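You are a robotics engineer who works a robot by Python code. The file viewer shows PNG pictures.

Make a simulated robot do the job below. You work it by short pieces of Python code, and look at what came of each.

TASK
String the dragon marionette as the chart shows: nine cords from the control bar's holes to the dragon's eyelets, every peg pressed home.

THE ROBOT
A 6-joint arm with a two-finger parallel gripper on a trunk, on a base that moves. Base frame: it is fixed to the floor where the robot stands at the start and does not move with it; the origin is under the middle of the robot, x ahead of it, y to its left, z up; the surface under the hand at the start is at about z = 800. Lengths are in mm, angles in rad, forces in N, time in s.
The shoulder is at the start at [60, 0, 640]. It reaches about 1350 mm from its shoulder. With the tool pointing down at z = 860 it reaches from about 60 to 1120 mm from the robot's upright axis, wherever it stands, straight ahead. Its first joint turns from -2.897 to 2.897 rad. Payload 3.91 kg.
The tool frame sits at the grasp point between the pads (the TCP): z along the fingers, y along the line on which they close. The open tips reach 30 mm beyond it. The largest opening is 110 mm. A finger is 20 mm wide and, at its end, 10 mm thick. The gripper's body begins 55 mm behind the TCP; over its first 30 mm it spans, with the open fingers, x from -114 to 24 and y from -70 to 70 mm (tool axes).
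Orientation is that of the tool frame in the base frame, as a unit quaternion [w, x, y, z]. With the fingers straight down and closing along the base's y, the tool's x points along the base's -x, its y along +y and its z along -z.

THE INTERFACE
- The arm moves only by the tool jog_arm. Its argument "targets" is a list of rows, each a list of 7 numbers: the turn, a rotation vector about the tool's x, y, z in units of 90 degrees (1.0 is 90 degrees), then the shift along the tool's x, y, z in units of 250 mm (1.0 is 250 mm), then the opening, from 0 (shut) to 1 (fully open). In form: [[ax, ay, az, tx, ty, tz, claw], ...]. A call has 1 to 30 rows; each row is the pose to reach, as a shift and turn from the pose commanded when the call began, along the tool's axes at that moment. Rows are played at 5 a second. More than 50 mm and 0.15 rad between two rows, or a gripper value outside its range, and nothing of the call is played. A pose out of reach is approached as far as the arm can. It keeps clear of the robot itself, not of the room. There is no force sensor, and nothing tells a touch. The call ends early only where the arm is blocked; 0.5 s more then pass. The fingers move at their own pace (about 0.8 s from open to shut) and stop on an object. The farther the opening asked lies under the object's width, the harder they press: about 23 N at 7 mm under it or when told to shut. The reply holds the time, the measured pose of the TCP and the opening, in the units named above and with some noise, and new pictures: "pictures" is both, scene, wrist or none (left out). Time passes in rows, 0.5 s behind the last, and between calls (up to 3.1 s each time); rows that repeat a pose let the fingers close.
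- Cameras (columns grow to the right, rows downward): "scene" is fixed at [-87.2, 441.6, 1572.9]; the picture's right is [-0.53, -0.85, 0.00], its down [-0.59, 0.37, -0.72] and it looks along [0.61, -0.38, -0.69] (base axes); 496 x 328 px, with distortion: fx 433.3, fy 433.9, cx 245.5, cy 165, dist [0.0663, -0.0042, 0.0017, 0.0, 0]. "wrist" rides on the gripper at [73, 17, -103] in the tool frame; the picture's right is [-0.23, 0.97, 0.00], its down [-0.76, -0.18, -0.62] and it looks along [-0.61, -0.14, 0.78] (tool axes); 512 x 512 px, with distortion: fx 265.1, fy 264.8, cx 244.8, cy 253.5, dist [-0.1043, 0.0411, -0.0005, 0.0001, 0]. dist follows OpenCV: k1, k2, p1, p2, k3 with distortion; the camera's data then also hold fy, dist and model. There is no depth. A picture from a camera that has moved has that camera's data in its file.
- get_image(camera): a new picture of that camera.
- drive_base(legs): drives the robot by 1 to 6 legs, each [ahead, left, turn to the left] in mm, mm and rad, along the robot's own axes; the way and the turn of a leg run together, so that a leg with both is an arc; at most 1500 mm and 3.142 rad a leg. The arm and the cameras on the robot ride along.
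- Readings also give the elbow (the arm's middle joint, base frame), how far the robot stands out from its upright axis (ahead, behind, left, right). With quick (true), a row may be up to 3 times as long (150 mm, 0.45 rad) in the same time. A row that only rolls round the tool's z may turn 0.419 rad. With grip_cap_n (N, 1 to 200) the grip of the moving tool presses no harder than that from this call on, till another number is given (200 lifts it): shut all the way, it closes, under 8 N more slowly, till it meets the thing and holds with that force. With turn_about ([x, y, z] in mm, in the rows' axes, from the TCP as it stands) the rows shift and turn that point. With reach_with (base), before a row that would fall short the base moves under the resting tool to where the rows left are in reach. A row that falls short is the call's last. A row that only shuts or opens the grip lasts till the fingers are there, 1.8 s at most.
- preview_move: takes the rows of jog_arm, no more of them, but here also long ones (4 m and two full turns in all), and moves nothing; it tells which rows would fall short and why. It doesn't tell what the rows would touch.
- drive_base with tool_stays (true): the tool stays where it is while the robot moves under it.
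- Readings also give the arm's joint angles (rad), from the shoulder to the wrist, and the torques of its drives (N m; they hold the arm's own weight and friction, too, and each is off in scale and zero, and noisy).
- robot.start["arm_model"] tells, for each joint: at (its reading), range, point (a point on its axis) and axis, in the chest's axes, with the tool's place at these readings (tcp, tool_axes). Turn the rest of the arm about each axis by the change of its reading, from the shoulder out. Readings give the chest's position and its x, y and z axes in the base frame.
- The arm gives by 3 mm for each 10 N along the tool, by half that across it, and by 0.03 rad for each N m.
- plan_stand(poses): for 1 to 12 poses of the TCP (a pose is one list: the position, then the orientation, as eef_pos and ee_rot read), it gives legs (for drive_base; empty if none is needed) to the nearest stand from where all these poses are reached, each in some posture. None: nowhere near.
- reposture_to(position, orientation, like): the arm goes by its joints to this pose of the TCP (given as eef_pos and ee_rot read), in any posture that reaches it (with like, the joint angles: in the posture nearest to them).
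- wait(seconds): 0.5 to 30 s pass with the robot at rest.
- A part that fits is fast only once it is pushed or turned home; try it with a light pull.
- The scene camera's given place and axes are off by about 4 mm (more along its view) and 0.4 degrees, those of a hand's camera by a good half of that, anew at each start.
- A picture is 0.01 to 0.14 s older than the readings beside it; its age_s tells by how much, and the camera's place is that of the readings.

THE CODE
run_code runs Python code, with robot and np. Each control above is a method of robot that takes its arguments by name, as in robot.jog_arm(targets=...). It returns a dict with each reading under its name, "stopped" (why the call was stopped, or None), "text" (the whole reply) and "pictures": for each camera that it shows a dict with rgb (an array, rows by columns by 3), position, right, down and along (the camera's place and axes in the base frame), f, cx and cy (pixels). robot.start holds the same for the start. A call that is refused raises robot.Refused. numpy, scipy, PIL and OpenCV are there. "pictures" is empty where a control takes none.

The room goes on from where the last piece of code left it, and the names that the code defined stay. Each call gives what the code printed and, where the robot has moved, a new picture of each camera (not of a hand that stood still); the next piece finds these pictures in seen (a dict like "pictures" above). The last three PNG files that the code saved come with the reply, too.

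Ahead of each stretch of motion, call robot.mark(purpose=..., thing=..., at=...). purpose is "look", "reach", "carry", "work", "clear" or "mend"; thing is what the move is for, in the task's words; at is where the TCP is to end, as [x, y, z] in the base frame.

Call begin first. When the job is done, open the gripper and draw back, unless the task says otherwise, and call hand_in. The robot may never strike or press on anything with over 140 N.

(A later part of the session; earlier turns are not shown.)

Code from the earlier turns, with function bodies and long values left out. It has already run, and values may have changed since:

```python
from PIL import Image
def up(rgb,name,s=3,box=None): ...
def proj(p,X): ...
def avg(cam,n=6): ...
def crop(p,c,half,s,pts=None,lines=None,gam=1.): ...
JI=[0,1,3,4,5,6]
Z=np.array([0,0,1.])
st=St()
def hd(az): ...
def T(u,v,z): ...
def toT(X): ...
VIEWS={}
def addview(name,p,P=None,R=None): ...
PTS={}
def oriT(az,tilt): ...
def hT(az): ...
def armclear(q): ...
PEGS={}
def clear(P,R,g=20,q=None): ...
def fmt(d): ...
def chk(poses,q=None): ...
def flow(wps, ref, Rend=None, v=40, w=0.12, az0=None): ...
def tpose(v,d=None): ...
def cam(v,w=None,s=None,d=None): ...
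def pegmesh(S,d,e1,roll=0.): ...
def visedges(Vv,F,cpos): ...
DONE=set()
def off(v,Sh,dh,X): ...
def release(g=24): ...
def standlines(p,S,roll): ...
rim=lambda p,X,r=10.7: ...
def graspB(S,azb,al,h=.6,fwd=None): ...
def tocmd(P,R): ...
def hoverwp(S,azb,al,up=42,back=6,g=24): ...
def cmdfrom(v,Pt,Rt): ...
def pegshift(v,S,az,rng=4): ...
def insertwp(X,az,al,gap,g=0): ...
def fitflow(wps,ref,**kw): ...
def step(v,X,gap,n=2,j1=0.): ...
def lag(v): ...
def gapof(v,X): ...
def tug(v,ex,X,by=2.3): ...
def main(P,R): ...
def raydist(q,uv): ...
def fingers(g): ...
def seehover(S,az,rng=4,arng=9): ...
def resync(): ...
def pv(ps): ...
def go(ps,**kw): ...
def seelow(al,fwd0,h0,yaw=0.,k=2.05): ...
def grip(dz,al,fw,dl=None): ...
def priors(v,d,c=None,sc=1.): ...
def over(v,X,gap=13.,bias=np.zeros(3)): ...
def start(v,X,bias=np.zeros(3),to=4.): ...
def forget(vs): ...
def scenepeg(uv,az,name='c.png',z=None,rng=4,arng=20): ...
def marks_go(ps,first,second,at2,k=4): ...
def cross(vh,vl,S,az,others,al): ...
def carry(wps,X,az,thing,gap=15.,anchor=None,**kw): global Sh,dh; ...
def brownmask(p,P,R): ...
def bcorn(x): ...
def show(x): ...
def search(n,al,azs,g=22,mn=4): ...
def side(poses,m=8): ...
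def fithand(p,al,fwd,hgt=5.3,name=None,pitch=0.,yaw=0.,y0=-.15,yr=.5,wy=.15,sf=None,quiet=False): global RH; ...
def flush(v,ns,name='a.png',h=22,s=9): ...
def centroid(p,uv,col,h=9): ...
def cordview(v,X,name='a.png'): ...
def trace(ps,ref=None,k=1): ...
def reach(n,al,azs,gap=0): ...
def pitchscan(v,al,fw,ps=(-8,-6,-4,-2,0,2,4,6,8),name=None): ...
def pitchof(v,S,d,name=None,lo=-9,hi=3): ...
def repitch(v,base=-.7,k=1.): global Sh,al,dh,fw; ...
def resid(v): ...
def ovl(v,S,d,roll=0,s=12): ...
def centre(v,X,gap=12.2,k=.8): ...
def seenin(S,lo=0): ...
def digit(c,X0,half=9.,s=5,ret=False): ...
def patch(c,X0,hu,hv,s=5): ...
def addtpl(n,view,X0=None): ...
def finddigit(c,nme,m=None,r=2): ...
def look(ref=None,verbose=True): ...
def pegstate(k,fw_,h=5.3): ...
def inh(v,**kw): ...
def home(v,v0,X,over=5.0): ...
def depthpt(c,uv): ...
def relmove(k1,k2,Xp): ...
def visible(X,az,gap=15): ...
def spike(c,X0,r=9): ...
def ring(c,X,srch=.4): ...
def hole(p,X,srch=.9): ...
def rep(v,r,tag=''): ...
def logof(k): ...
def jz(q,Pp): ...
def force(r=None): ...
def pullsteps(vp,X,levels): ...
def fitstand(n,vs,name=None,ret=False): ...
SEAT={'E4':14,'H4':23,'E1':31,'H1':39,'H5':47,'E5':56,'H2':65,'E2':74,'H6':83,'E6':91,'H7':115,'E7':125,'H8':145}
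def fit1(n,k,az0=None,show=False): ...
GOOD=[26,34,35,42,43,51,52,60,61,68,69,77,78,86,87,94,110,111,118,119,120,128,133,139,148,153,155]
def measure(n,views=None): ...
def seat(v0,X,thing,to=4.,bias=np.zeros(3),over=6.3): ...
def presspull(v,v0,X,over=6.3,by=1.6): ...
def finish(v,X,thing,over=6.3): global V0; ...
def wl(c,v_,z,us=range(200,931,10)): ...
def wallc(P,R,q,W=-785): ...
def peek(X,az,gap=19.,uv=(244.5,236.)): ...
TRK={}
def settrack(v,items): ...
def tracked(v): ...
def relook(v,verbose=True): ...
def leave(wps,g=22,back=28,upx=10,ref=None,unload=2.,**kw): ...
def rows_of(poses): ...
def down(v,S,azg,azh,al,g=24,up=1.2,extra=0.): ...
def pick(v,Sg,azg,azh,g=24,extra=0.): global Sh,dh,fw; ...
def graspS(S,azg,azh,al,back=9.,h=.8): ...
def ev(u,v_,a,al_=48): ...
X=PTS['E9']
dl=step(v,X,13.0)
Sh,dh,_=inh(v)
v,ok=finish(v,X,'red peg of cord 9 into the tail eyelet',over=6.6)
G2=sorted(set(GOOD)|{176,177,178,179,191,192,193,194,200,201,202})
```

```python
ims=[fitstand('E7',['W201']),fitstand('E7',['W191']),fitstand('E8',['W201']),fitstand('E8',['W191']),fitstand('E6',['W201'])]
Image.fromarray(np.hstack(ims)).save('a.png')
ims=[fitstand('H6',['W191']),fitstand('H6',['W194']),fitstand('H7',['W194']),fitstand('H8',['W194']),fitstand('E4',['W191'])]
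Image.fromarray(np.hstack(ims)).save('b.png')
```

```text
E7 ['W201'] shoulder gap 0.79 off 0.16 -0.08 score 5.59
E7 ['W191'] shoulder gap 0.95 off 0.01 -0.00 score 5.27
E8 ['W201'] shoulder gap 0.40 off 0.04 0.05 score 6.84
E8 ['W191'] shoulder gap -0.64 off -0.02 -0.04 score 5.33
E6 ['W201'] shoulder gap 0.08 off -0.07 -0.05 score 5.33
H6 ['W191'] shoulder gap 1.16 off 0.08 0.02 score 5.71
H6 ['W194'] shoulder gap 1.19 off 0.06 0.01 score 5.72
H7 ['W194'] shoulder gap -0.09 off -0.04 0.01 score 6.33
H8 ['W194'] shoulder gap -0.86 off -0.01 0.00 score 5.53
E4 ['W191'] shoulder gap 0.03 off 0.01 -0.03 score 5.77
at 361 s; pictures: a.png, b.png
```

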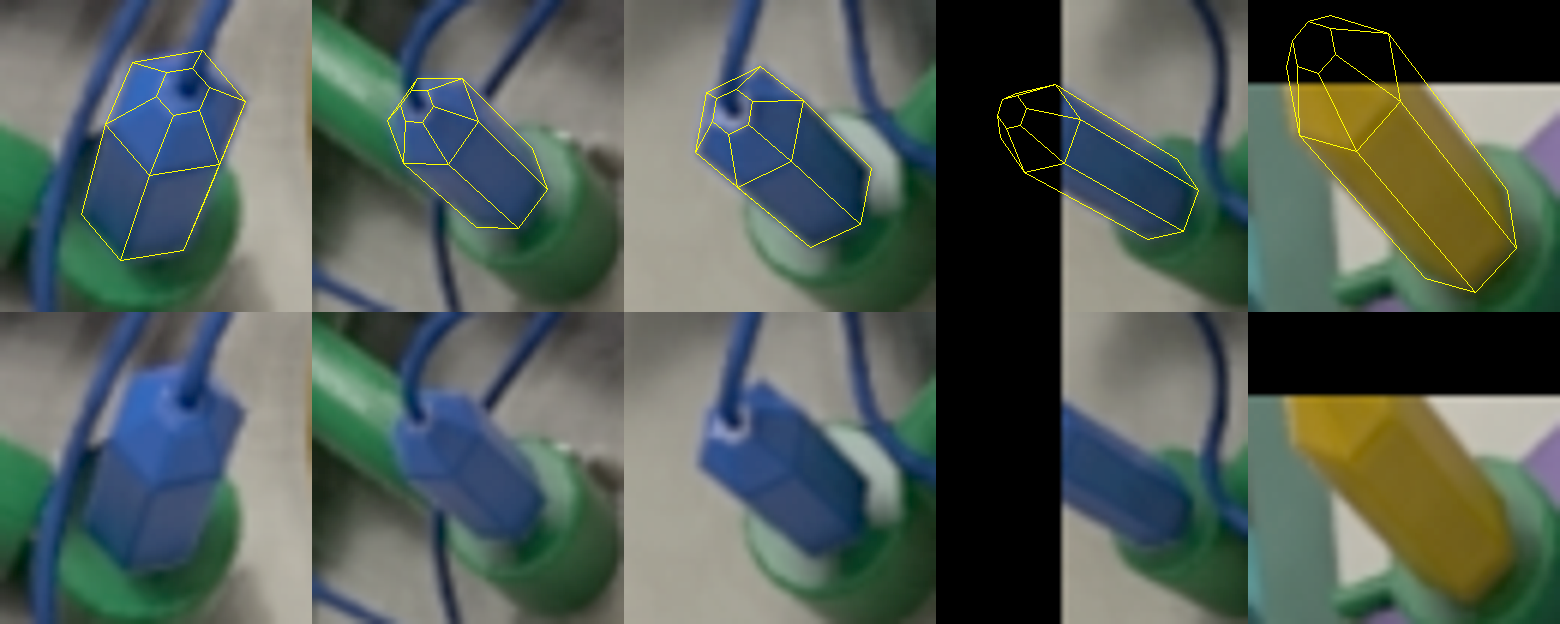

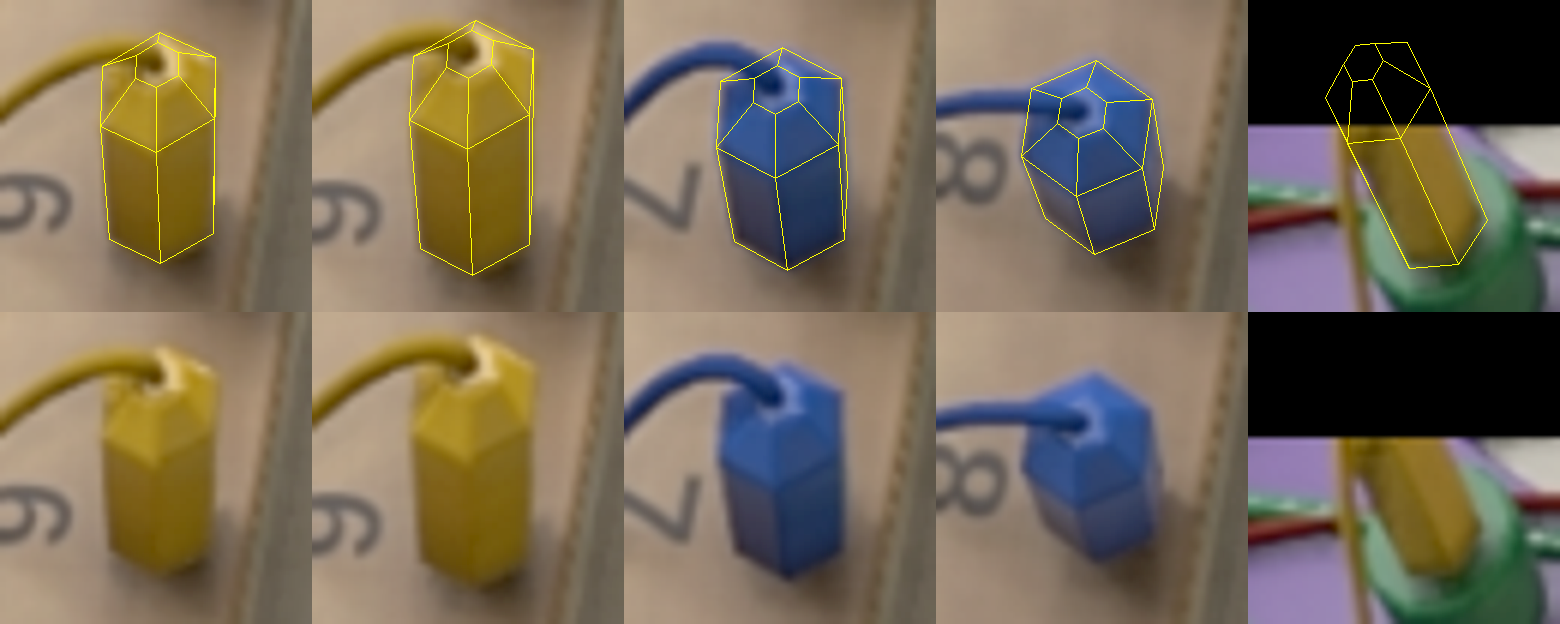

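```python
addview('Sx',avg('scene',16));cs=cam('Sx')
res={}
for n in ['H1','H2','H3','H4','H5','H6','H7','H8','H9','E1','E2','E3','E4','E5','E6','E7','E8']:
    res[n]=fit1(n,'Sx');print(n,np.round(res[n],2))
ims=[]
for n in res:
    Vv,F=pegmesh(PTS[n]+Z*res[n][0],-Z,hd(res[n][1]));uv=proj(cs,Vv)
    ims.append(crop(cs,proj(cs,PTS[n]+Z*9),(8,10),11,lines=[(uv[a],uv[b]) for a,b in visedges(Vv,F,cs['position'])],gam=.7)[0])
ims.append(ims[-1]*0)
Image.fromarray(np.vstack([np.hstack(ims[:9]),np.hstack(ims[9:])])).save('a.png')
for n,i in SEAT.items():
    out=[]
    for k in range(i-3,i):
        k='W%d'%k
        if k in VIEWS and VIEWS[k]['g']<14:
            P,R=tpose(k);out.append('%s corner %.1f lag %.1f'%(k,(P+R@np.array([-10,0,30.]))[2]-PTS[n][2],lag(k)[2]))
    print(n,out)
```

```text
H1 [ 0.33 53.74  6.68]
H2 [-0.38 16.67  6.07]
H3 [-0.41  7.75  6.32]
H4 [ 1.04 42.07  6.09]
H5 [-0.54 42.02  6.67]
H6 [ 1.45 53.09  6.2 ]
H7 [-0.89 49.29  6.43]
H8 [ 0.21 48.23  6.22]
H9 [-0.29 20.39  6.72]
E1 [ 0.17 58.35  6.48]
E2 [ 2.07 51.96  6.39]
E3 [ 0.02 35.86  5.97]
E4 [ 0.56 16.68  6.7 ]
E5 [-0.01 44.88  6.02]
E6 [ 0.07 47.41  6.58]
E7 [ 1.07 36.4   6.61]
E8 [-0.36 39.39  6.95]
E4 ['W11 corner 1.4 lag 6.5', 'W12 corner -0.3 lag 7.3', 'W13 corner -0.1 lag -2.2']
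H4 ['W20 corner 8.3 lag 1.0', 'W21 corner 1.7 lag 3.5', 'W22 corner 2.0 lag -2.8']
E1 ['W28 corner 9.4 lag 2.8', 'W29 corner 2.8 lag 5.3', 'W30 corner 2.9 lag -2.5']
H1 ['W36 corner 7.7 lag 3.0', 'W37 corner 2.1 lag 6.5', 'W38 corner 2.2 lag -1.5']
H5 ['W44 corner 7.7 lag 3.0', 'W45 corner 2.7 lag 7.0', 'W46 corner 2.9 lag -1.9']
E5 ['W53 corner 7.6 lag 3.2', 'W54 corner 2.4 lag 7.0', 'W55 corner 2.5 lag -1.8']
H2 ['W62 corner 6.8 lag 1.8', 'W63 corner 0.7 lag 4.8', 'W64 corner 0.9 lag -2.5']
E2 ['W71 corner 0.4 lag 2.9', 'W72 corner 0.1 lag 5.8', 'W73 corner -0.3 lag -3.3']
H6 ['W80 corner 6.4 lag 1.4', 'W81 corner 0.3 lag 4.4', 'W82 corner 0.5 lag -2.4']
E6 ['W88 corner 7.4 lag 1.7', 'W89 corner 0.4 lag 4.6', 'W90 corner 0.5 lag -1.4']
H7 ['W112 corner 8.3 lag 1.8', 'W113 corner 2.7 lag 6.7', 'W114 corner 2.8 lag -2.0']
E7 ['W122 corner 7.4 lag 1.9', 'W123 corner 0.6 lag 5.4', 'W124 corner 0.9 lag -2.1']
H8 ['W142 corner 9.4 lag 2.2', 'W143 corner 2.7 lag 5.4', 'W144 corner 2.8 lag -3.1']
E8 ['W162 corner 5.6 lag 2.7', 'W163 corner -1.4 lag 5.0', 'W164 corner -1.0 lag -1.2']
E3 ['W172 corner -0.7 lag 4.0', 'W173 corner -0.6 lag -1.4', 'W174 corner -1.3 lag 5.1']
H3 ['W180 corner 9.2 lag 1.7', 'W181 corner 1.5 lag 4.9', 'W182 corner 1.5 lag -1.2']
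H9 ['W194 corner 9.9 lag 1.7', 'W195 corner 1.8 lag 4.2', 'W196 corner 1.8 lag -1.2']
E9 ['W202 corner 10.2 lag 1.6', 'W203 corner 3.0 lag 5.1', 'W204 corner 3.1 lag -2.5']
at 361 s; pictures: a.png
```

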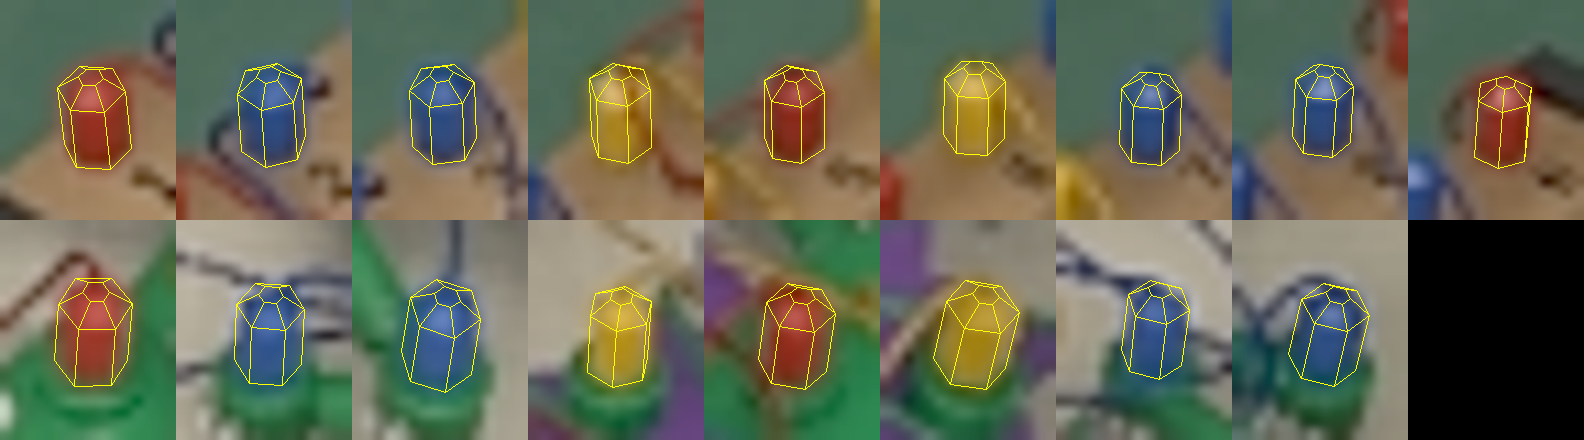

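```python
def arcs(n,k,phis,name=None,half=45,s=8):
    c=cam(k);Xp=PTS[n];L=[]
    for ph in phis:
        t=np.linspace(0,1,8);pts=np.array([Xp+Z*(21+z)+hT(ph)*r_ for r_,z in zip([0,.8,3,7,12,18,25,32],[0,4,8,11,12.5,12,9,4])])
        uv=proj(c,pts);L+=list(zip(uv,uv[1:]))
    return crop(c,proj(c,Xp+Z*22),(half,half),s,lines=L,gam=.8)[0]
Image.fromarray(np.hstack([arcs('E7','W191',(0,45,90),s=6),arcs('E7','W201',(0,45,90),s=6),arcs('E7','W178',(0,45,90),s=6)])).save('a.png')
Image.fromarray(np.hstack([arcs('H6','W194',(150,180,210),s=6),arcs('H6','W178',(150,180,210),s=6)])).save('b.png')
print(toT(PTS['E7']),toT(PTS['H6']))
```

```text
[ 419.12 -219.67  822.23] [ 542.08 -187.43  848.04]
at 361 s; pictures: a.png, b.png
```

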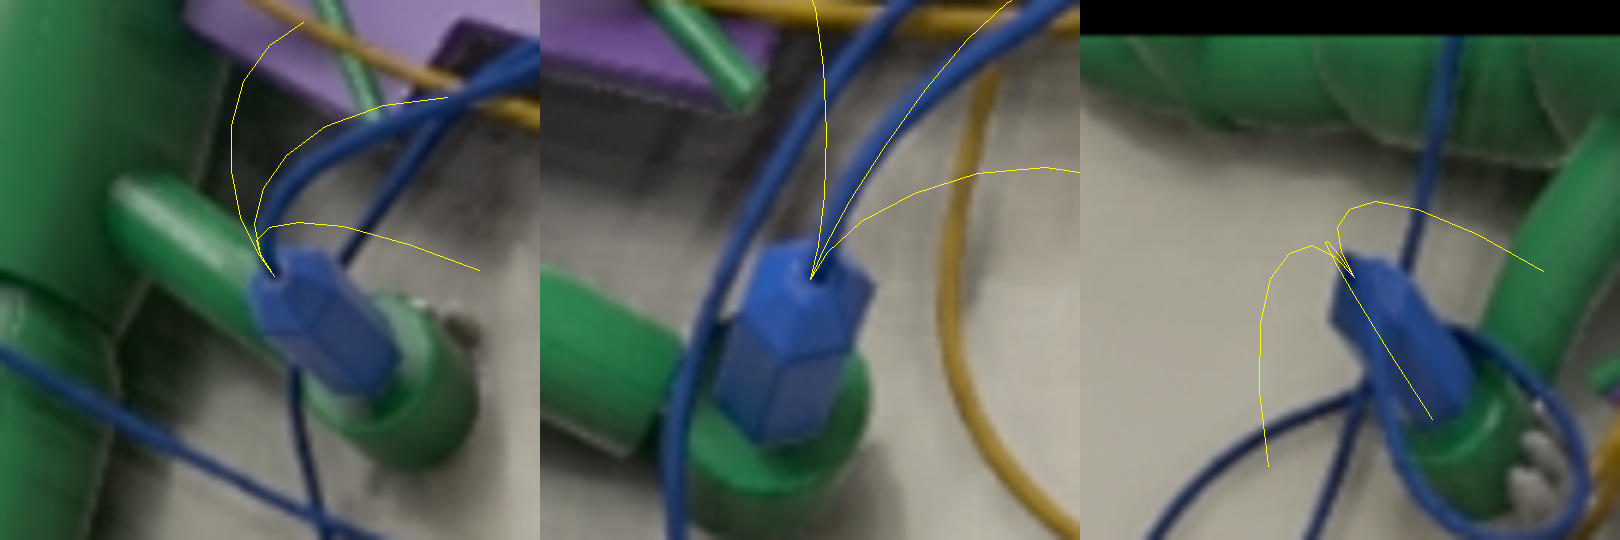

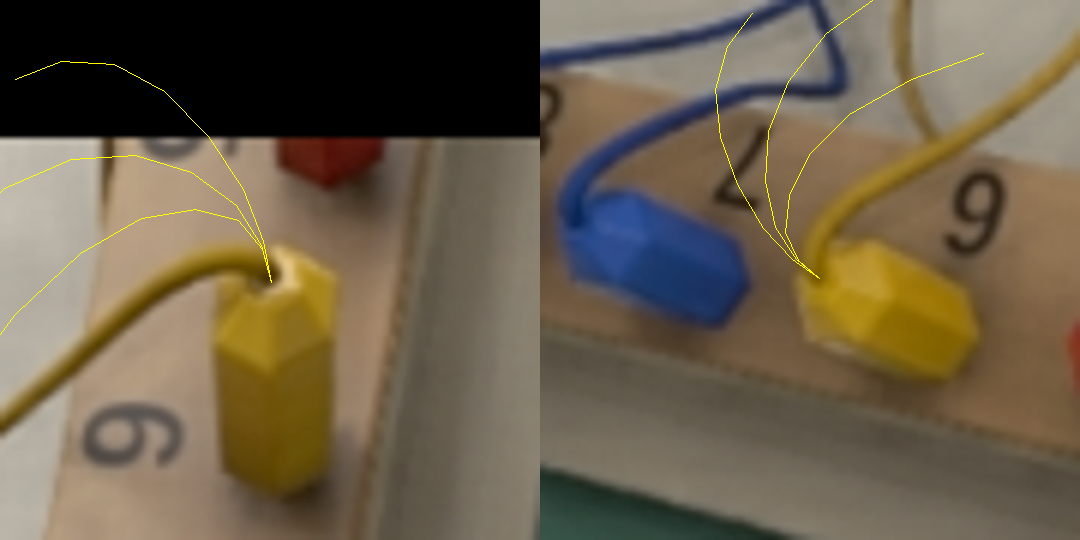

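```python
TIP=np.array([0,0,30.]);TRK.clear()
SCENE0=VIEWS['Sx'].copy()
def topwp(n,az,h,g=6.): 
    P,_=tocmd(PTS[n]+Z*h,np.eye(3));return (*toT(P),az,0,g)
w=topwp('E7',-138,34)
ps=leave([(385,-262,878,-110,-16,12),(412,-226,870,-134,-2,6),w],g=21,back=26,upx=12,unload=1.5,ref=TIP)
print(chk(ps[2:]));print(side(ps[2:]));trace(ps,TIP);print(pv(ps))
for a in (-185,-5):
    R=oriT(a,0);P=PTS['H6']+Z*20-R@TIP;m=main(P,R);print(a,m);q=np.zeros(7);q[JI]=m[0];print(armclear(q),fmt(clear(P,R,6,q)))
```

```text
n 12 q [ 0.16 -0.28  2.18 -0.    1.24  1.9 ] margin 0.30 upperarm 141 maxdq 0.18 | body 84 box 91 brown 33 cam 151 flange 132 stalk 167 fing 9 arm 172
{'body': np.float64(83.53068404910266), 'box': np.float64(90.8842991359196), 'brown': np.float64(33.25910374164039), 'cam': np.float64(146.11974381638788), 'flange': np.float64(132.04589452657694), 'stalk': np.float64(161.39437309067807)}
[ 357. -290.  835.] [-85. -38.] [ 0.58 -0.05  2.11  0.33  1.66  0.49] 
[ 357. -290.  835.] [-85. -38.] [ 0.58 -0.05  2.11  0.33  1.66  0.49] 
[ 357. -297.  849.] [-85. -38.] [ 0.59 -0.05  2.08  0.33  1.69  0.49] 
[ 361. -303.  871.] [-86. -37.] [ 0.59 -0.07  2.05  0.33  1.71  0.53] 
[ 366. -294.  875.] [-91. -32.] [ 0.57 -0.11  2.07  0.34  1.64  0.63] 
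[ 371. -285.  876.] [-97. -27.] [ 0.55 -0.16  2.09  0.33  1.56  0.73] 
[ 376. -276.  877.] [-102.  -23.] [ 0.51 -0.2   2.11  0.31  1.49  0.85] 
[ 382. -267.  878.] [-107.  -18.] [ 0.47 -0.24  2.12  0.28  1.42  0.99] 
[ 388. -258.  878.] [-113.  -14.] [ 0.42 -0.26  2.14  0.24  1.36  1.15] 
[ 394. -249.  877.] [-118.  -11.] [ 0.36 -0.28  2.15  0.19  1.32  1.31] 
[ 400. -240.  875.] [-124.   -7.] [ 0.3  -0.29  2.16  0.13  1.29  1.49] 
[ 407. -231.  873.] [-130.   -4.] [ 0.24 -0.3   2.16  0.07  1.27  1.67] 
[ 414. -224.  867.] [-135.   -1.] [ 0.19 -0.29  2.17  0.02  1.26  1.82] 
[ 418. -220.  855.] [-138.   -0.] [ 0.16 -0.28  2.18 -0.    1.24  1.9 ] 
every row is in reach
-185 (array([-0.01, -0.11,  2.01, -0.  ,  1.24,  2.9 ]), 0.11)
147.42947272378692 body 80 box 110 brown 78 cam 191 flange 138 stalk 211 fing 0 arm 173
-5 (array([-0.01, -0.11,  2.01, -0.  ,  1.24, -0.25]), 0.56)
147.44260305245905 body 80 box 151 brown 48 cam 137 flange 138 stalk 175 fing 0 arm 173
at 361 s; pictures: scene, wrist
```

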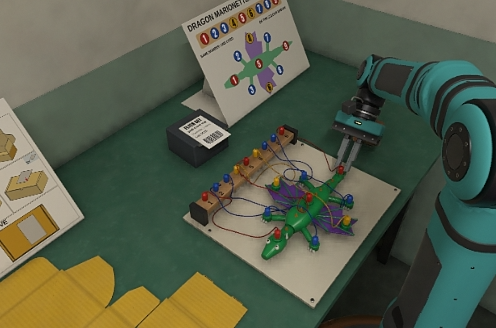

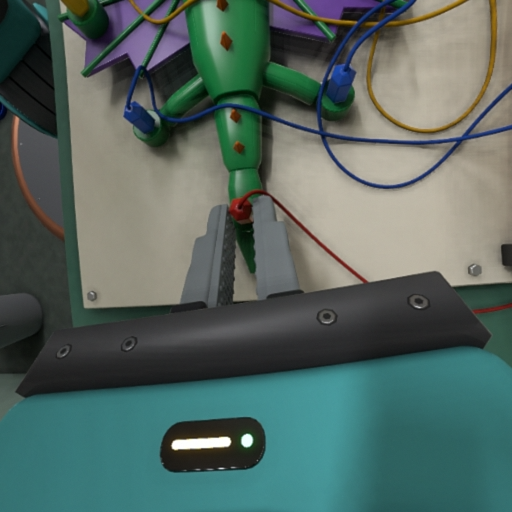

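```python
ps=leave([(385,-264,883,-110,-16,16),(412,-226,871,-134,-2,6),w],g=21,back=26,upx=17,unload=1.5,ref=TIP)
print(chk(ps[2:]))
robot.mark(purpose='reach',thing='blue peg in the far hind leg, standing 1 mm proud (after letting go of the tail peg)',at=(PTS['E7']+Z*50).tolist())
go(ps)
v=look();c=cam(v)
up(VIEWS[v]['rgb'],'a.png',2.6,(0,0,512,340))
def overlay(n,k,gap,azp,half=30,s=9):
    c=cam(k);Vv,F=pegmesh(PTS[n]+Z*gap,-Z,hd(azp));uv=proj(c,Vv)
    return np.hstack([crop(c,proj(c,PTS[n]+Z*10),(half,half),s,lines=l,gam=.7)[0] for l in([(uv[a],uv[b]) for a,b in visedges(Vv,F,c['position'])],None)])
a7=fit1('E7','W201')[1];Image.fromarray(overlay('E7',v,1.0,a7)).save('b.png')
P,R=tpose(v);print(toT(P+R@TIP-PTS['E7']))
```

```text
n 12 q [ 0.16 -0.28  2.18 -0.    1.24  1.9 ] margin 0.28 upperarm 142 maxdq 0.18 | body 84 box 91 brown 34 cam 151 flange 133 stalk 167 fing 7 arm 173
t 365.1 cmd [467.74 -66.75 884.53] err [1.66 0.25 1.67] rot err deg [-0.    0.    0.25] open 5.8
W205 D8 rms 0.01 true-cmd [ 1.34  1.4  -0.15] [-0.11  0.    0.25]
[ 1.71  0.82 33.85]
at 365 s; pictures: scene, wrist, a.png, b.png
```

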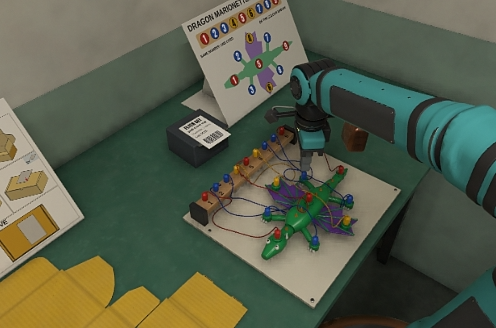

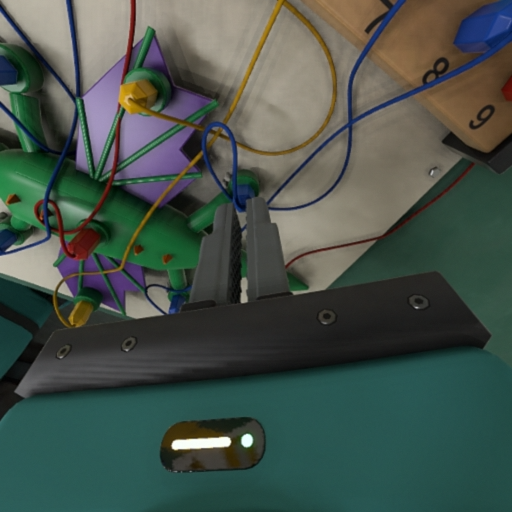

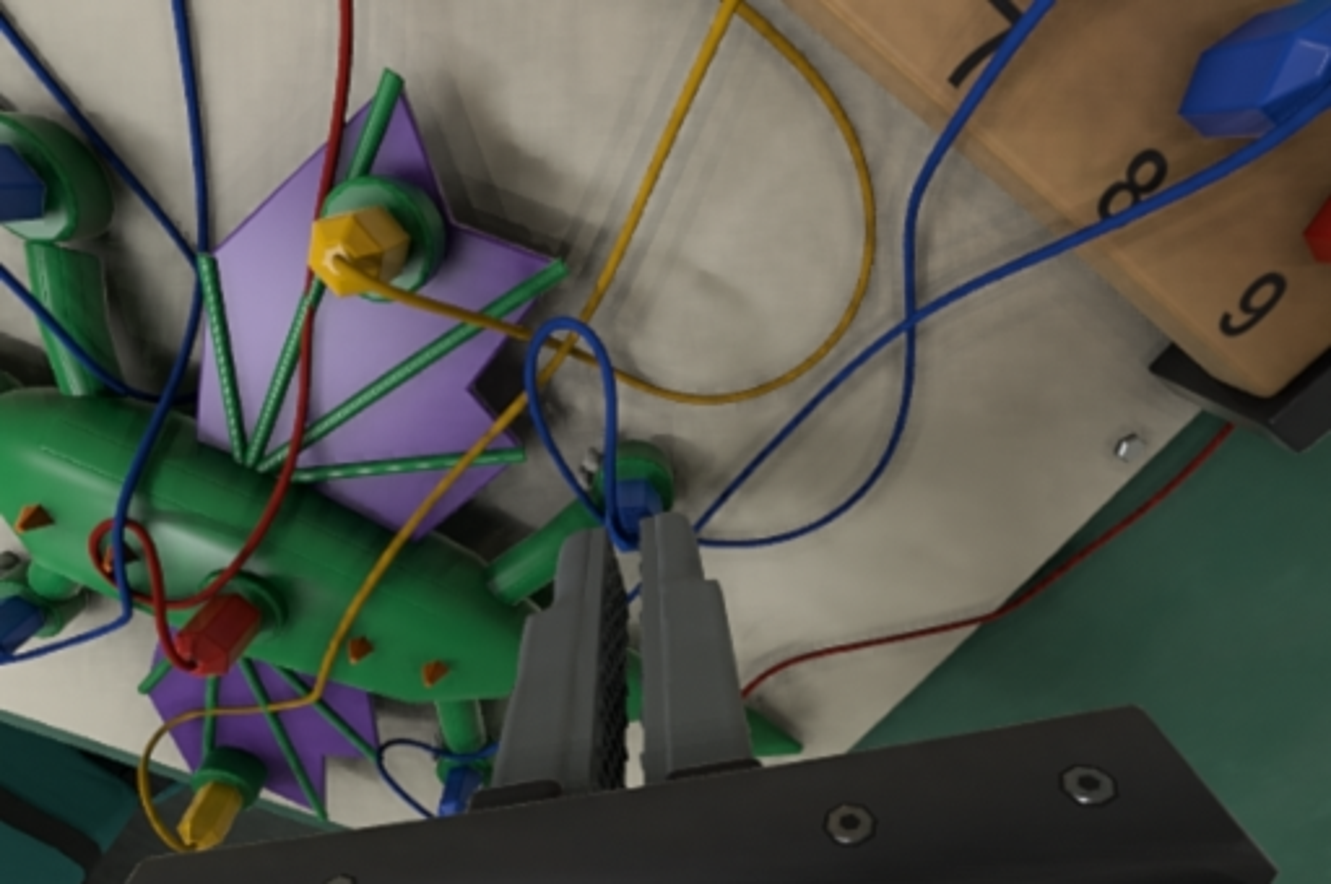

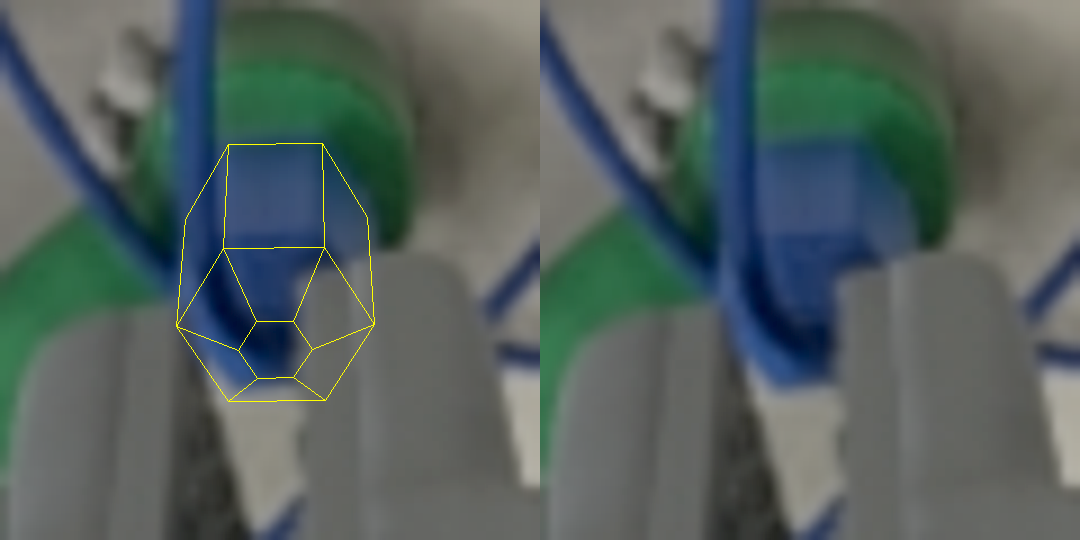

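```python
def toppress(n,v,thing,h=10.,corr=None):
    P,R=tpose(v);d=PTS[n]-(P+R@TIP)
    if corr is not None: d=d+corr
    Pc=st.P+d*[1,1,0];h0=-d[2]
    robot.mark(purpose='work',thing=thing,at=(PTS[n]+Z*49.5).tolist())
    r=go([(Pc+Z*(hh-h0),st.R,st.g) for hh in (27,21,16,12,h) if hh>=h])
    v2=look();P,R=tpose(v2);print('tip at',toT(P+R@TIP-PTS[n]),'lag',lag(v2),r['joint torques']);return v2
vh=v
v=toppress('E7',v,'pressing the blue peg in the far hind leg fully home')
Image.fromarray(overlay('E7',v,0.0,a7)).save('b.png');up(VIEWS[v]['rgb'],'a.png',2.6,(0,0,512,340))
```

```text
t 366.4 cmd [466.41 -68.09 860.68] err [ 2.39 -0.61 12.52] rot err deg [ 0.12 -0.2   0.25] open 6.0
W206 D8 rms 0.00 true-cmd [1.18 0.24 9.51] [-0.03 -0.25  0.28]
tip at [-0.39 -1.01 19.66] lag [1.37 0.21 9.5 ] [-0.01, 2.4, -1.29, -4.39, -0.41, 0.25, -0.36]
at 366 s; pictures: scene, wrist, b.png, a.png
```

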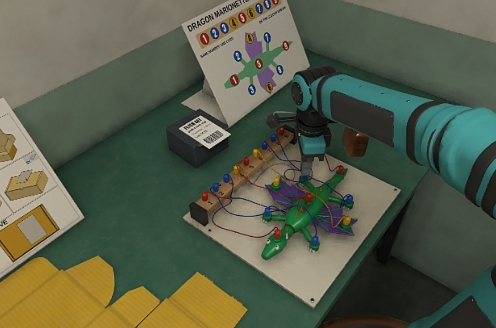

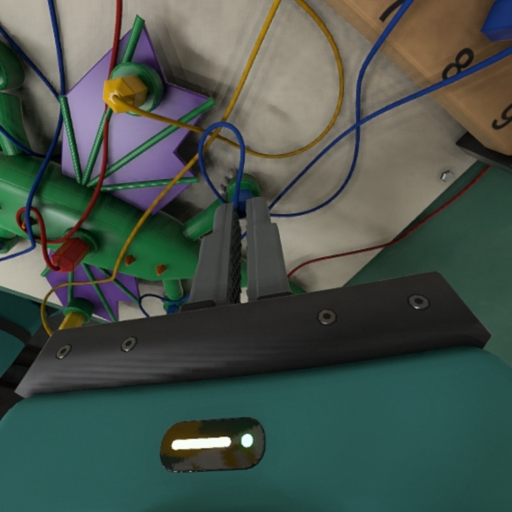

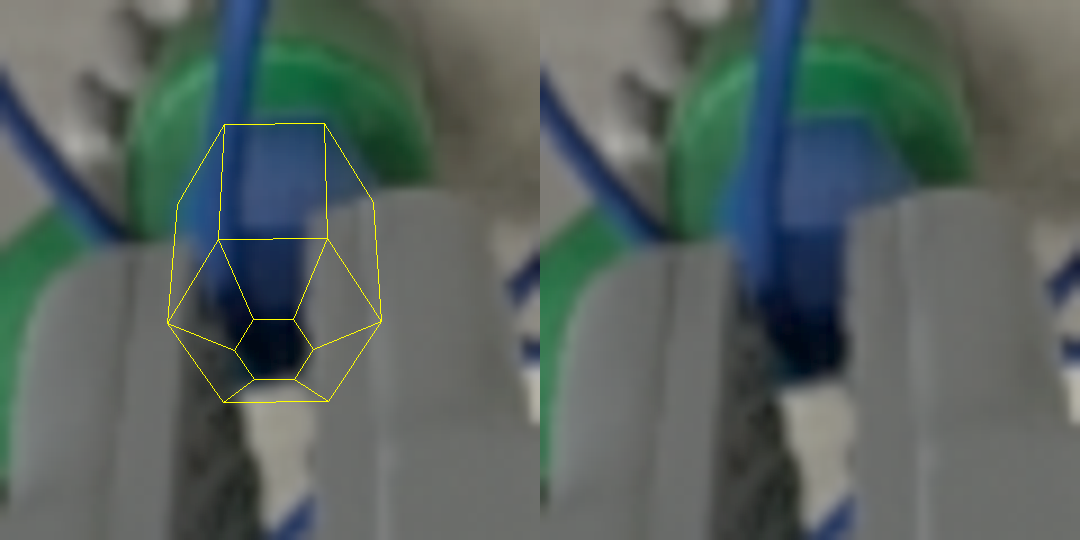

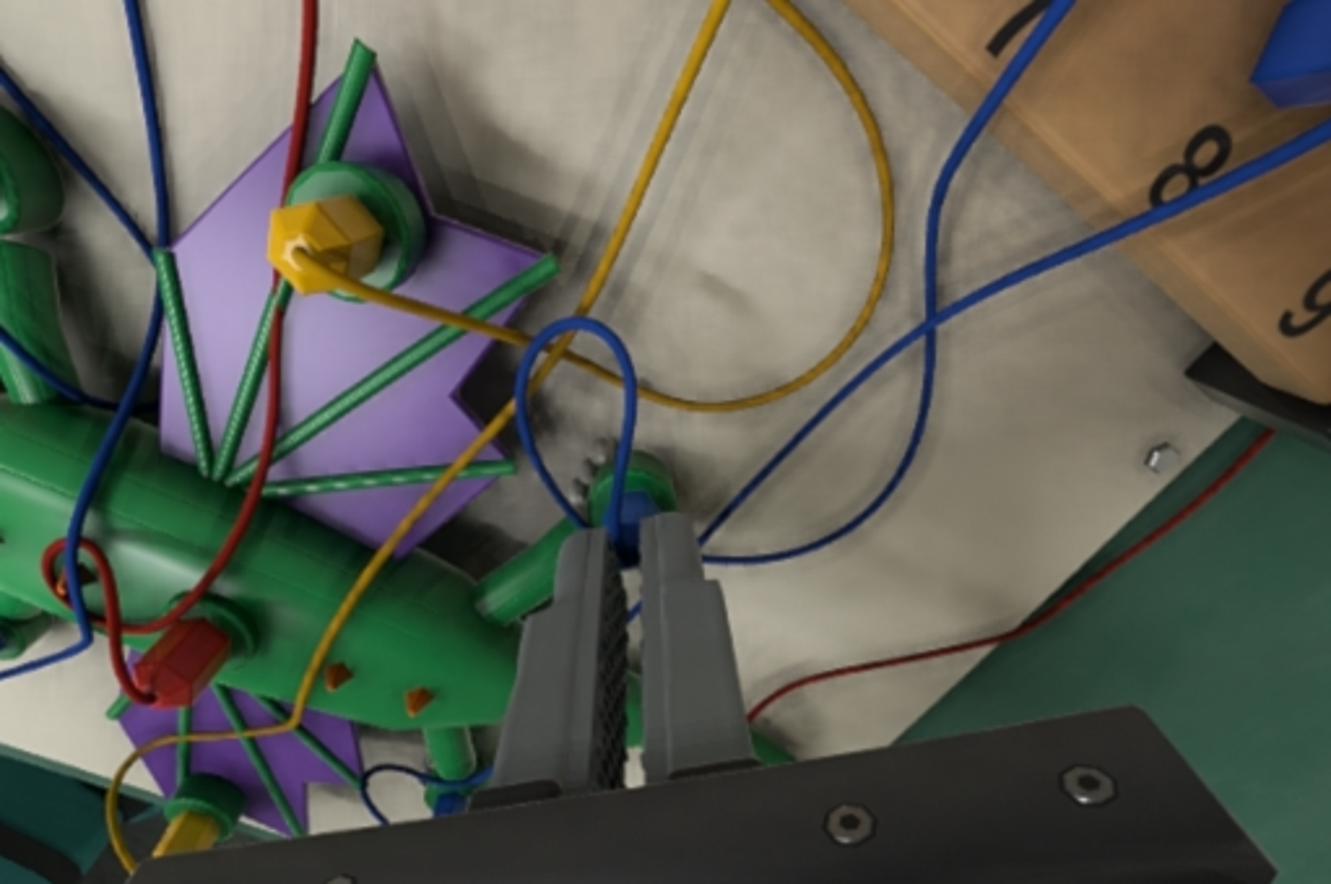

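```python
a0=toT(st.P+st.R@TIP);w=topwp('H6',-176,33)
ps=flow([(a0[0],a0[1],a0[2]+30,-138,0,6),(a0[0]+18,a0[1]+5,885,-144,0,6),(520,-193,898,-171,0,6),w],TIP)
print(chk(ps[2:]));trace(ps,TIP)
robot.mark(purpose='reach',thing='yellow peg in bar hole 6, standing 1 mm proud',at=(PTS['H6']+Z*50).tolist())
go(ps)
v=look();up(VIEWS[v]['rgb'],'a.png',2.6,(0,0,512,340))
a6=fit1('H6','W194')[1];Image.fromarray(overlay('H6',v,1.2,a6)).save('b.png')
P,R=tpose(v);print(toT(P+R@TIP-PTS['H6']))
addview('Sx',avg('scene',16));print('E7 scene now',fit1('E7','Sx'),'before',res['E7'])
```

```text
n 7 q [-0.01 -0.11  1.99 -0.    1.26  2.74] margin 0.26 upperarm 148 maxdq 0.17 | body 91 box 125 brown 89 cam 124 flange 149 stalk 169 fing 11 arm 184
[ 417. -221.  845.] [-138.   -0.] [ 0.17 -0.28  2.2  -0.    1.22  1.9 ] 
[ 421. -219.  873.] [-139.    0.] [ 0.16 -0.28  2.15 -0.    1.27  1.93] 
[ 439. -214.  886.] [-145.    0.] [ 0.13 -0.26  2.11 -0.    1.3   2.07] 
[ 456. -210.  891.] [-151.    0.] [ 0.1  -0.24  2.08 -0.    1.3   2.2 ] 
[ 474. -205.  895.] [-157.    0.] [ 0.08 -0.22  2.05 -0.    1.3   2.33] 
[ 493. -200.  897.] [-163.    0.] [ 0.05 -0.19  2.03 -0.    1.3   2.45] 
[ 513. -195.  898.] [-169.    0.] [ 0.03 -0.16  2.   -0.    1.3   2.58] 
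[ 532. -190.  890.] [-174.    0.] [ 0.   -0.13  1.99 -0.    1.29  2.69] 
[ 541. -188.  879.] [-176.    0.] [-0.01 -0.11  1.99 -0.    1.26  2.74] 
t 368.8 cmd [572.76   4.9  909.25] err [0.54 2.5  0.95] rot err deg [ 0.14 -0.09  0.05] open 5.6
W207 D8 rms 0.00 true-cmd [ 0.19  2.25 -0.86] [ 0.06 -0.05  0.07]
[ 0.97  2.08 32.14]
E7 scene now (np.float64(0.43708496093750004), np.float64(35.54772949218751), np.float64(6.623283479732648)) before (np.float64(1.0707788467407227), np.float64(36.40492630004882), np.float64(6.6134058967300415))
at 369 s; pictures: scene, wrist, a.png, b.png
```

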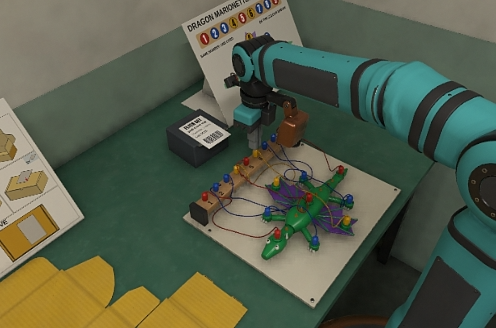

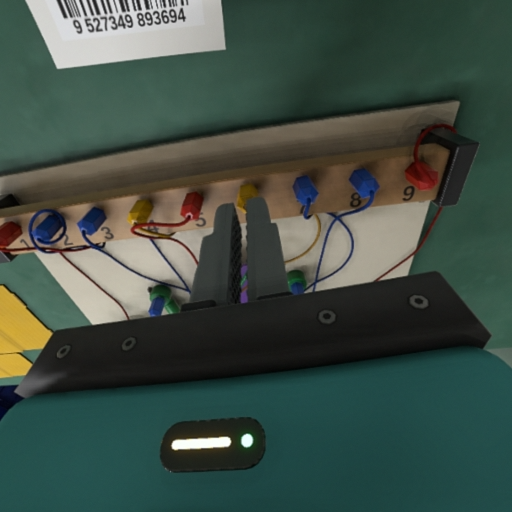

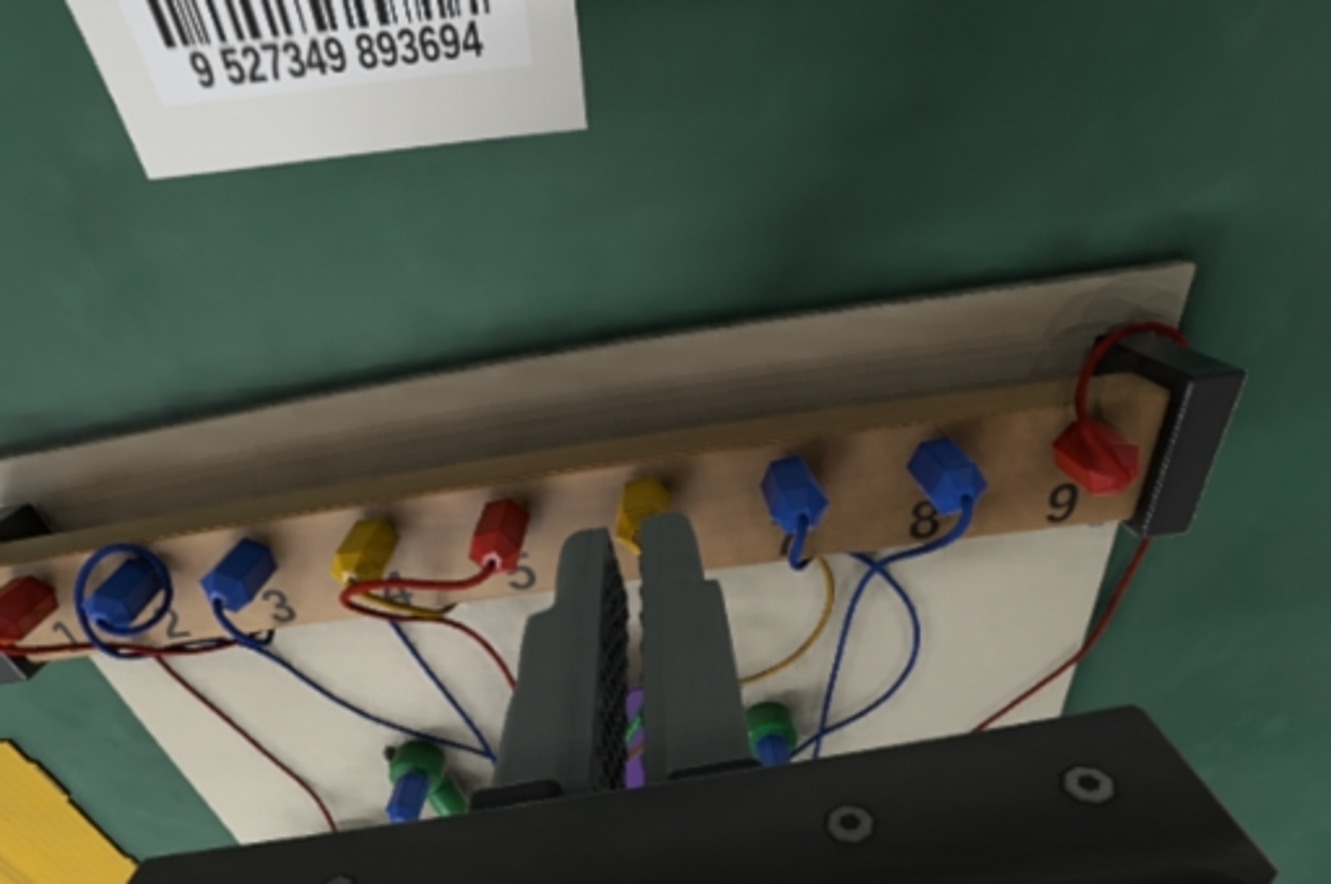

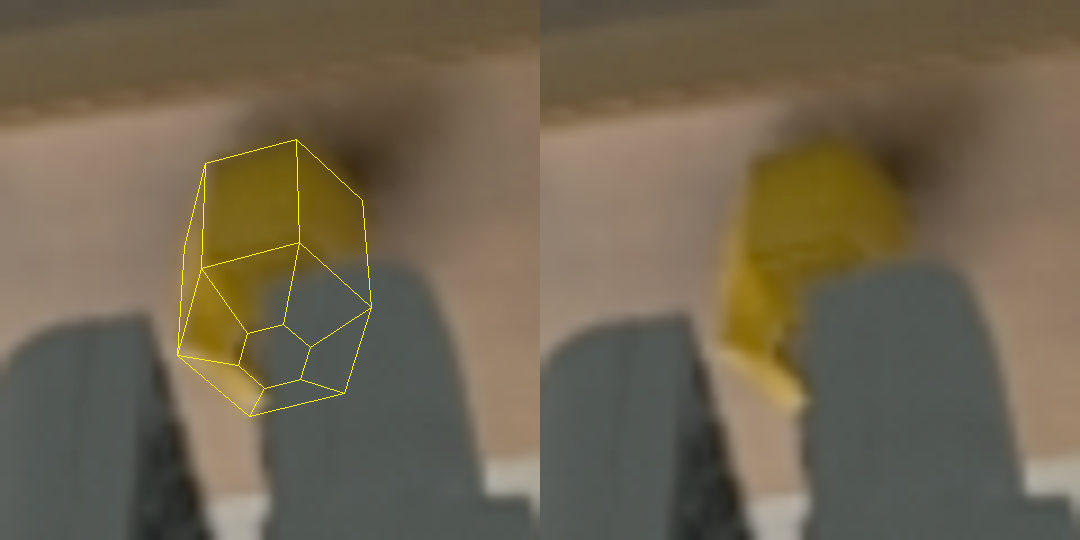

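```python
vh6=v
v=toppress('H6',v,'pressing the yellow peg in bar hole 6 fully home',corr=T(0,-.3,0))
Image.fromarray(overlay('H6',v,0.0,a6)).save('b.png');up(VIEWS[v]['rgb'],'a.png',2.6,(0,0,512,340))
```

```text
t 370.1 cmd [572.64   2.33 887.11] err [ 2.66  0.77 11.79] rot err deg [ 0.43 -0.38  0.17] open 6.1
W208 D3 D8 rms 0.01 true-cmd [0.57 0.84 9.63] [ 0.34 -0.38  0.15]
tip at [ 0.1  -1.65 20.49] lag [0.84 1.06 9.6 ] [0.36, -4.71, -1.5, -7.0, -0.51, 0.18, -0.28]
at 370 s; pictures: scene, wrist, b.png, a.png
```

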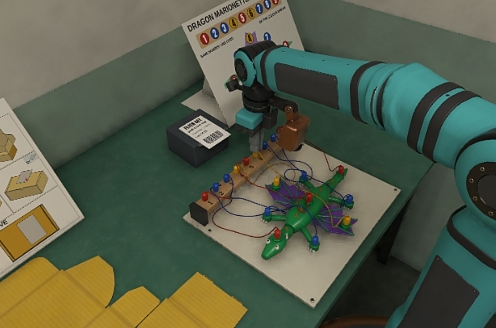

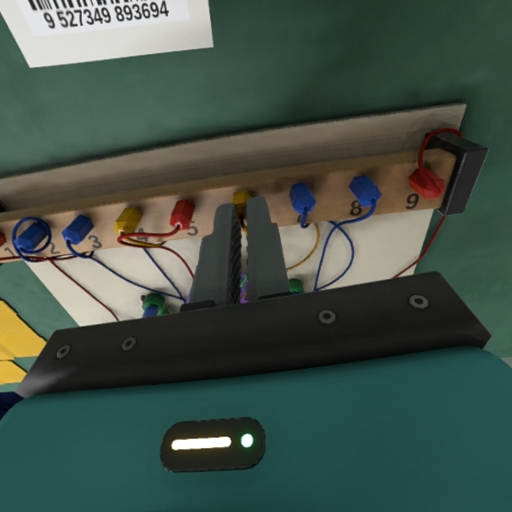

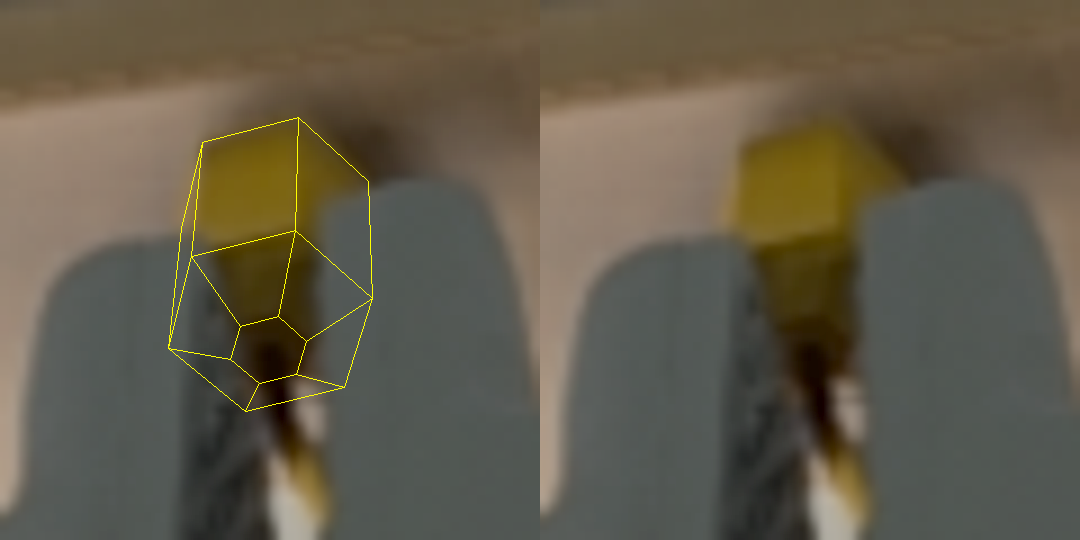

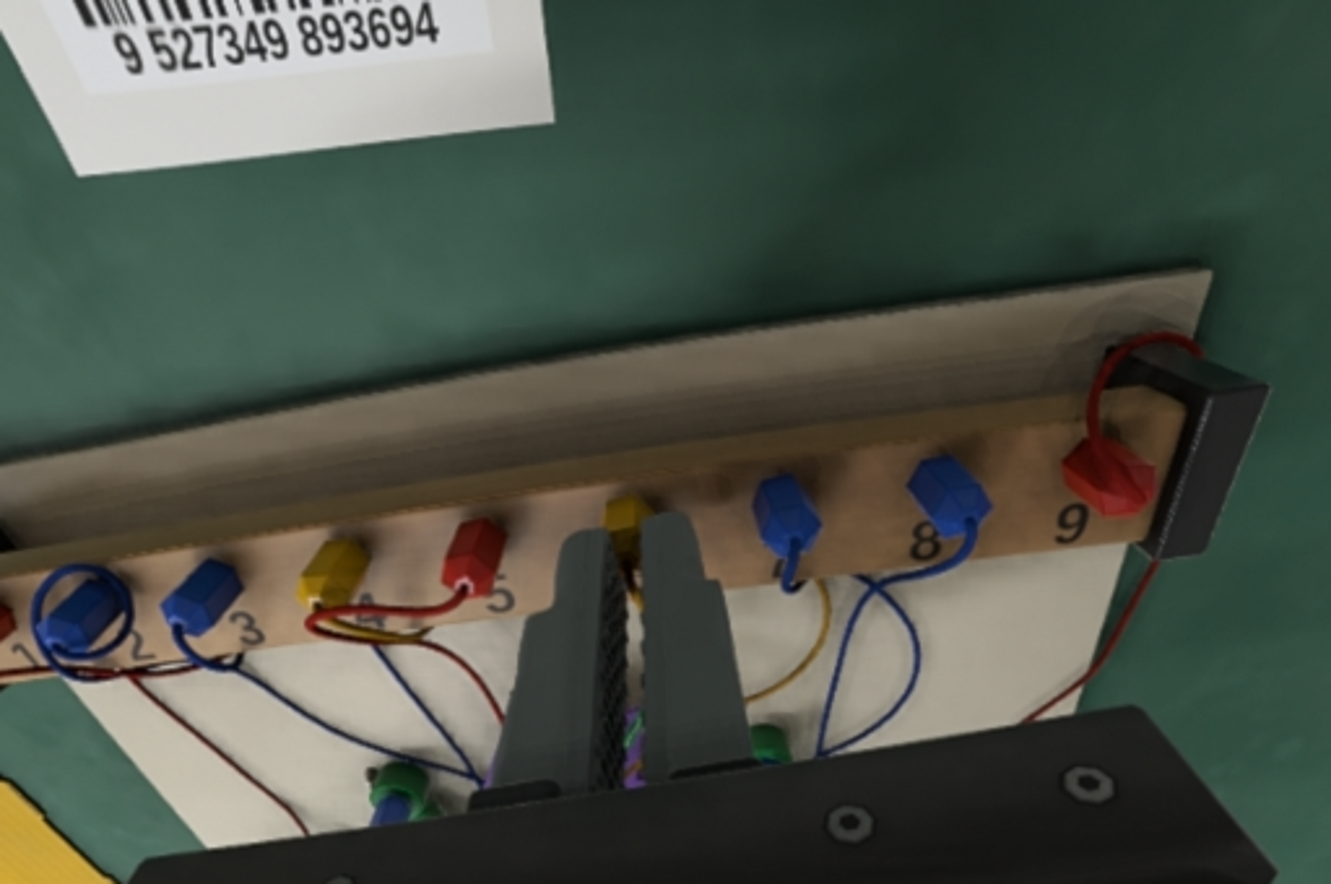

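```python
for k in ('W207','W208'):
    out=[]
    for i in range(1,10):
        n='H%d'%i
        try: out.append('%s %.1f(%.1f)'%((n,)+tuple(np.array(fit1(n,k))[[0,2]])))
        except Exception as e: out.append(n+' -')
    print(k,out)
for n in ('E2','E7'): print(n,fit1(n,'W207'))
for n in ('E4','E5','E6','E2','E3'):
    try: print(n,fit1(n,'W205'))
    except Exception as e: print(n,'-')
ims=[fitstand('H%d'%i,['W207']) for i in (1,2,3,4,5)];Image.fromarray(np.hstack(ims)).save('a.png')
ims=[fitstand('H%d'%i,['W207']) for i in (7,8,9)]+[fitstand('E2',['W207'])];Image.fromarray(np.hstack(ims)).save('b.png')
```

```text
W207 ['H1 -1.4(5.5)', 'H2 1.8(5.6)', 'H3 -0.5(6.2)', 'H4 0.4(5.4)', 'H5 0.4(6.1)', 'H6 -0.1(4.0)', 'H7 0.2(5.1)', 'H8 0.7(5.3)', 'H9 -0.2(4.6)']
W208 ['H1 -', 'H2 0.8(5.9)', 'H3 0.3(7.0)', 'H4 -2.0(5.5)', 'H5 0.4(6.4)', 'H6 -0.3(3.8)', 'H7 -0.6(4.9)', 'H8 0.5(5.2)', 'H9 0.0(4.6)']
E2 (np.float64(-0.24604187011718762), np.float64(19.814529418945305), np.float64(5.873452708574417))
E7 (np.float64(-1.5077024757862094), np.float64(20.437561869621277), np.float64(3.8369190791475507))
E4 (np.float64(-1.6373974800109865), np.float64(26.23982048034668), np.float64(5.750538090012583))
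E5 (np.float64(-0.276025390625), np.float64(26.930419921875007), np.float64(5.127220086830628))
E6 (np.float64(0.27423784732818623), np.float64(46.75103330612188), np.float64(5.816524820646496))
E2 -
E3 (np.float64(-0.9232788085937501), np.float64(35.310791015625), np.float64(5.006785474838332))
H1 ['W207'] shoulder gap -0.67 off -0.27 -0.10 score 5.64
H2 ['W207'] shoulder gap 2.26 off -0.17 -0.06 score 5.70
H3 ['W207'] shoulder gap -0.51 off -0.28 -0.16 score 6.59
H4 ['W207'] shoulder gap -1.70 off -0.15 -0.11 score 5.39
H5 ['W207'] shoulder gap 0.25 off -0.16 -0.20 score 6.26
H7 ['W207'] shoulder gap 0.18 off -0.02 0.02 score 5.13
H8 ['W207'] shoulder gap 0.66 off -0.04 0.04 score 5.29
H9 ['W207'] shoulder gap -0.17 off -0.01 -0.02 score 4.56
E2 ['W207'] shoulder gap -0.26 off 0.01 0.03 score 5.88
at 370 s; pictures: a.png, b.png
```

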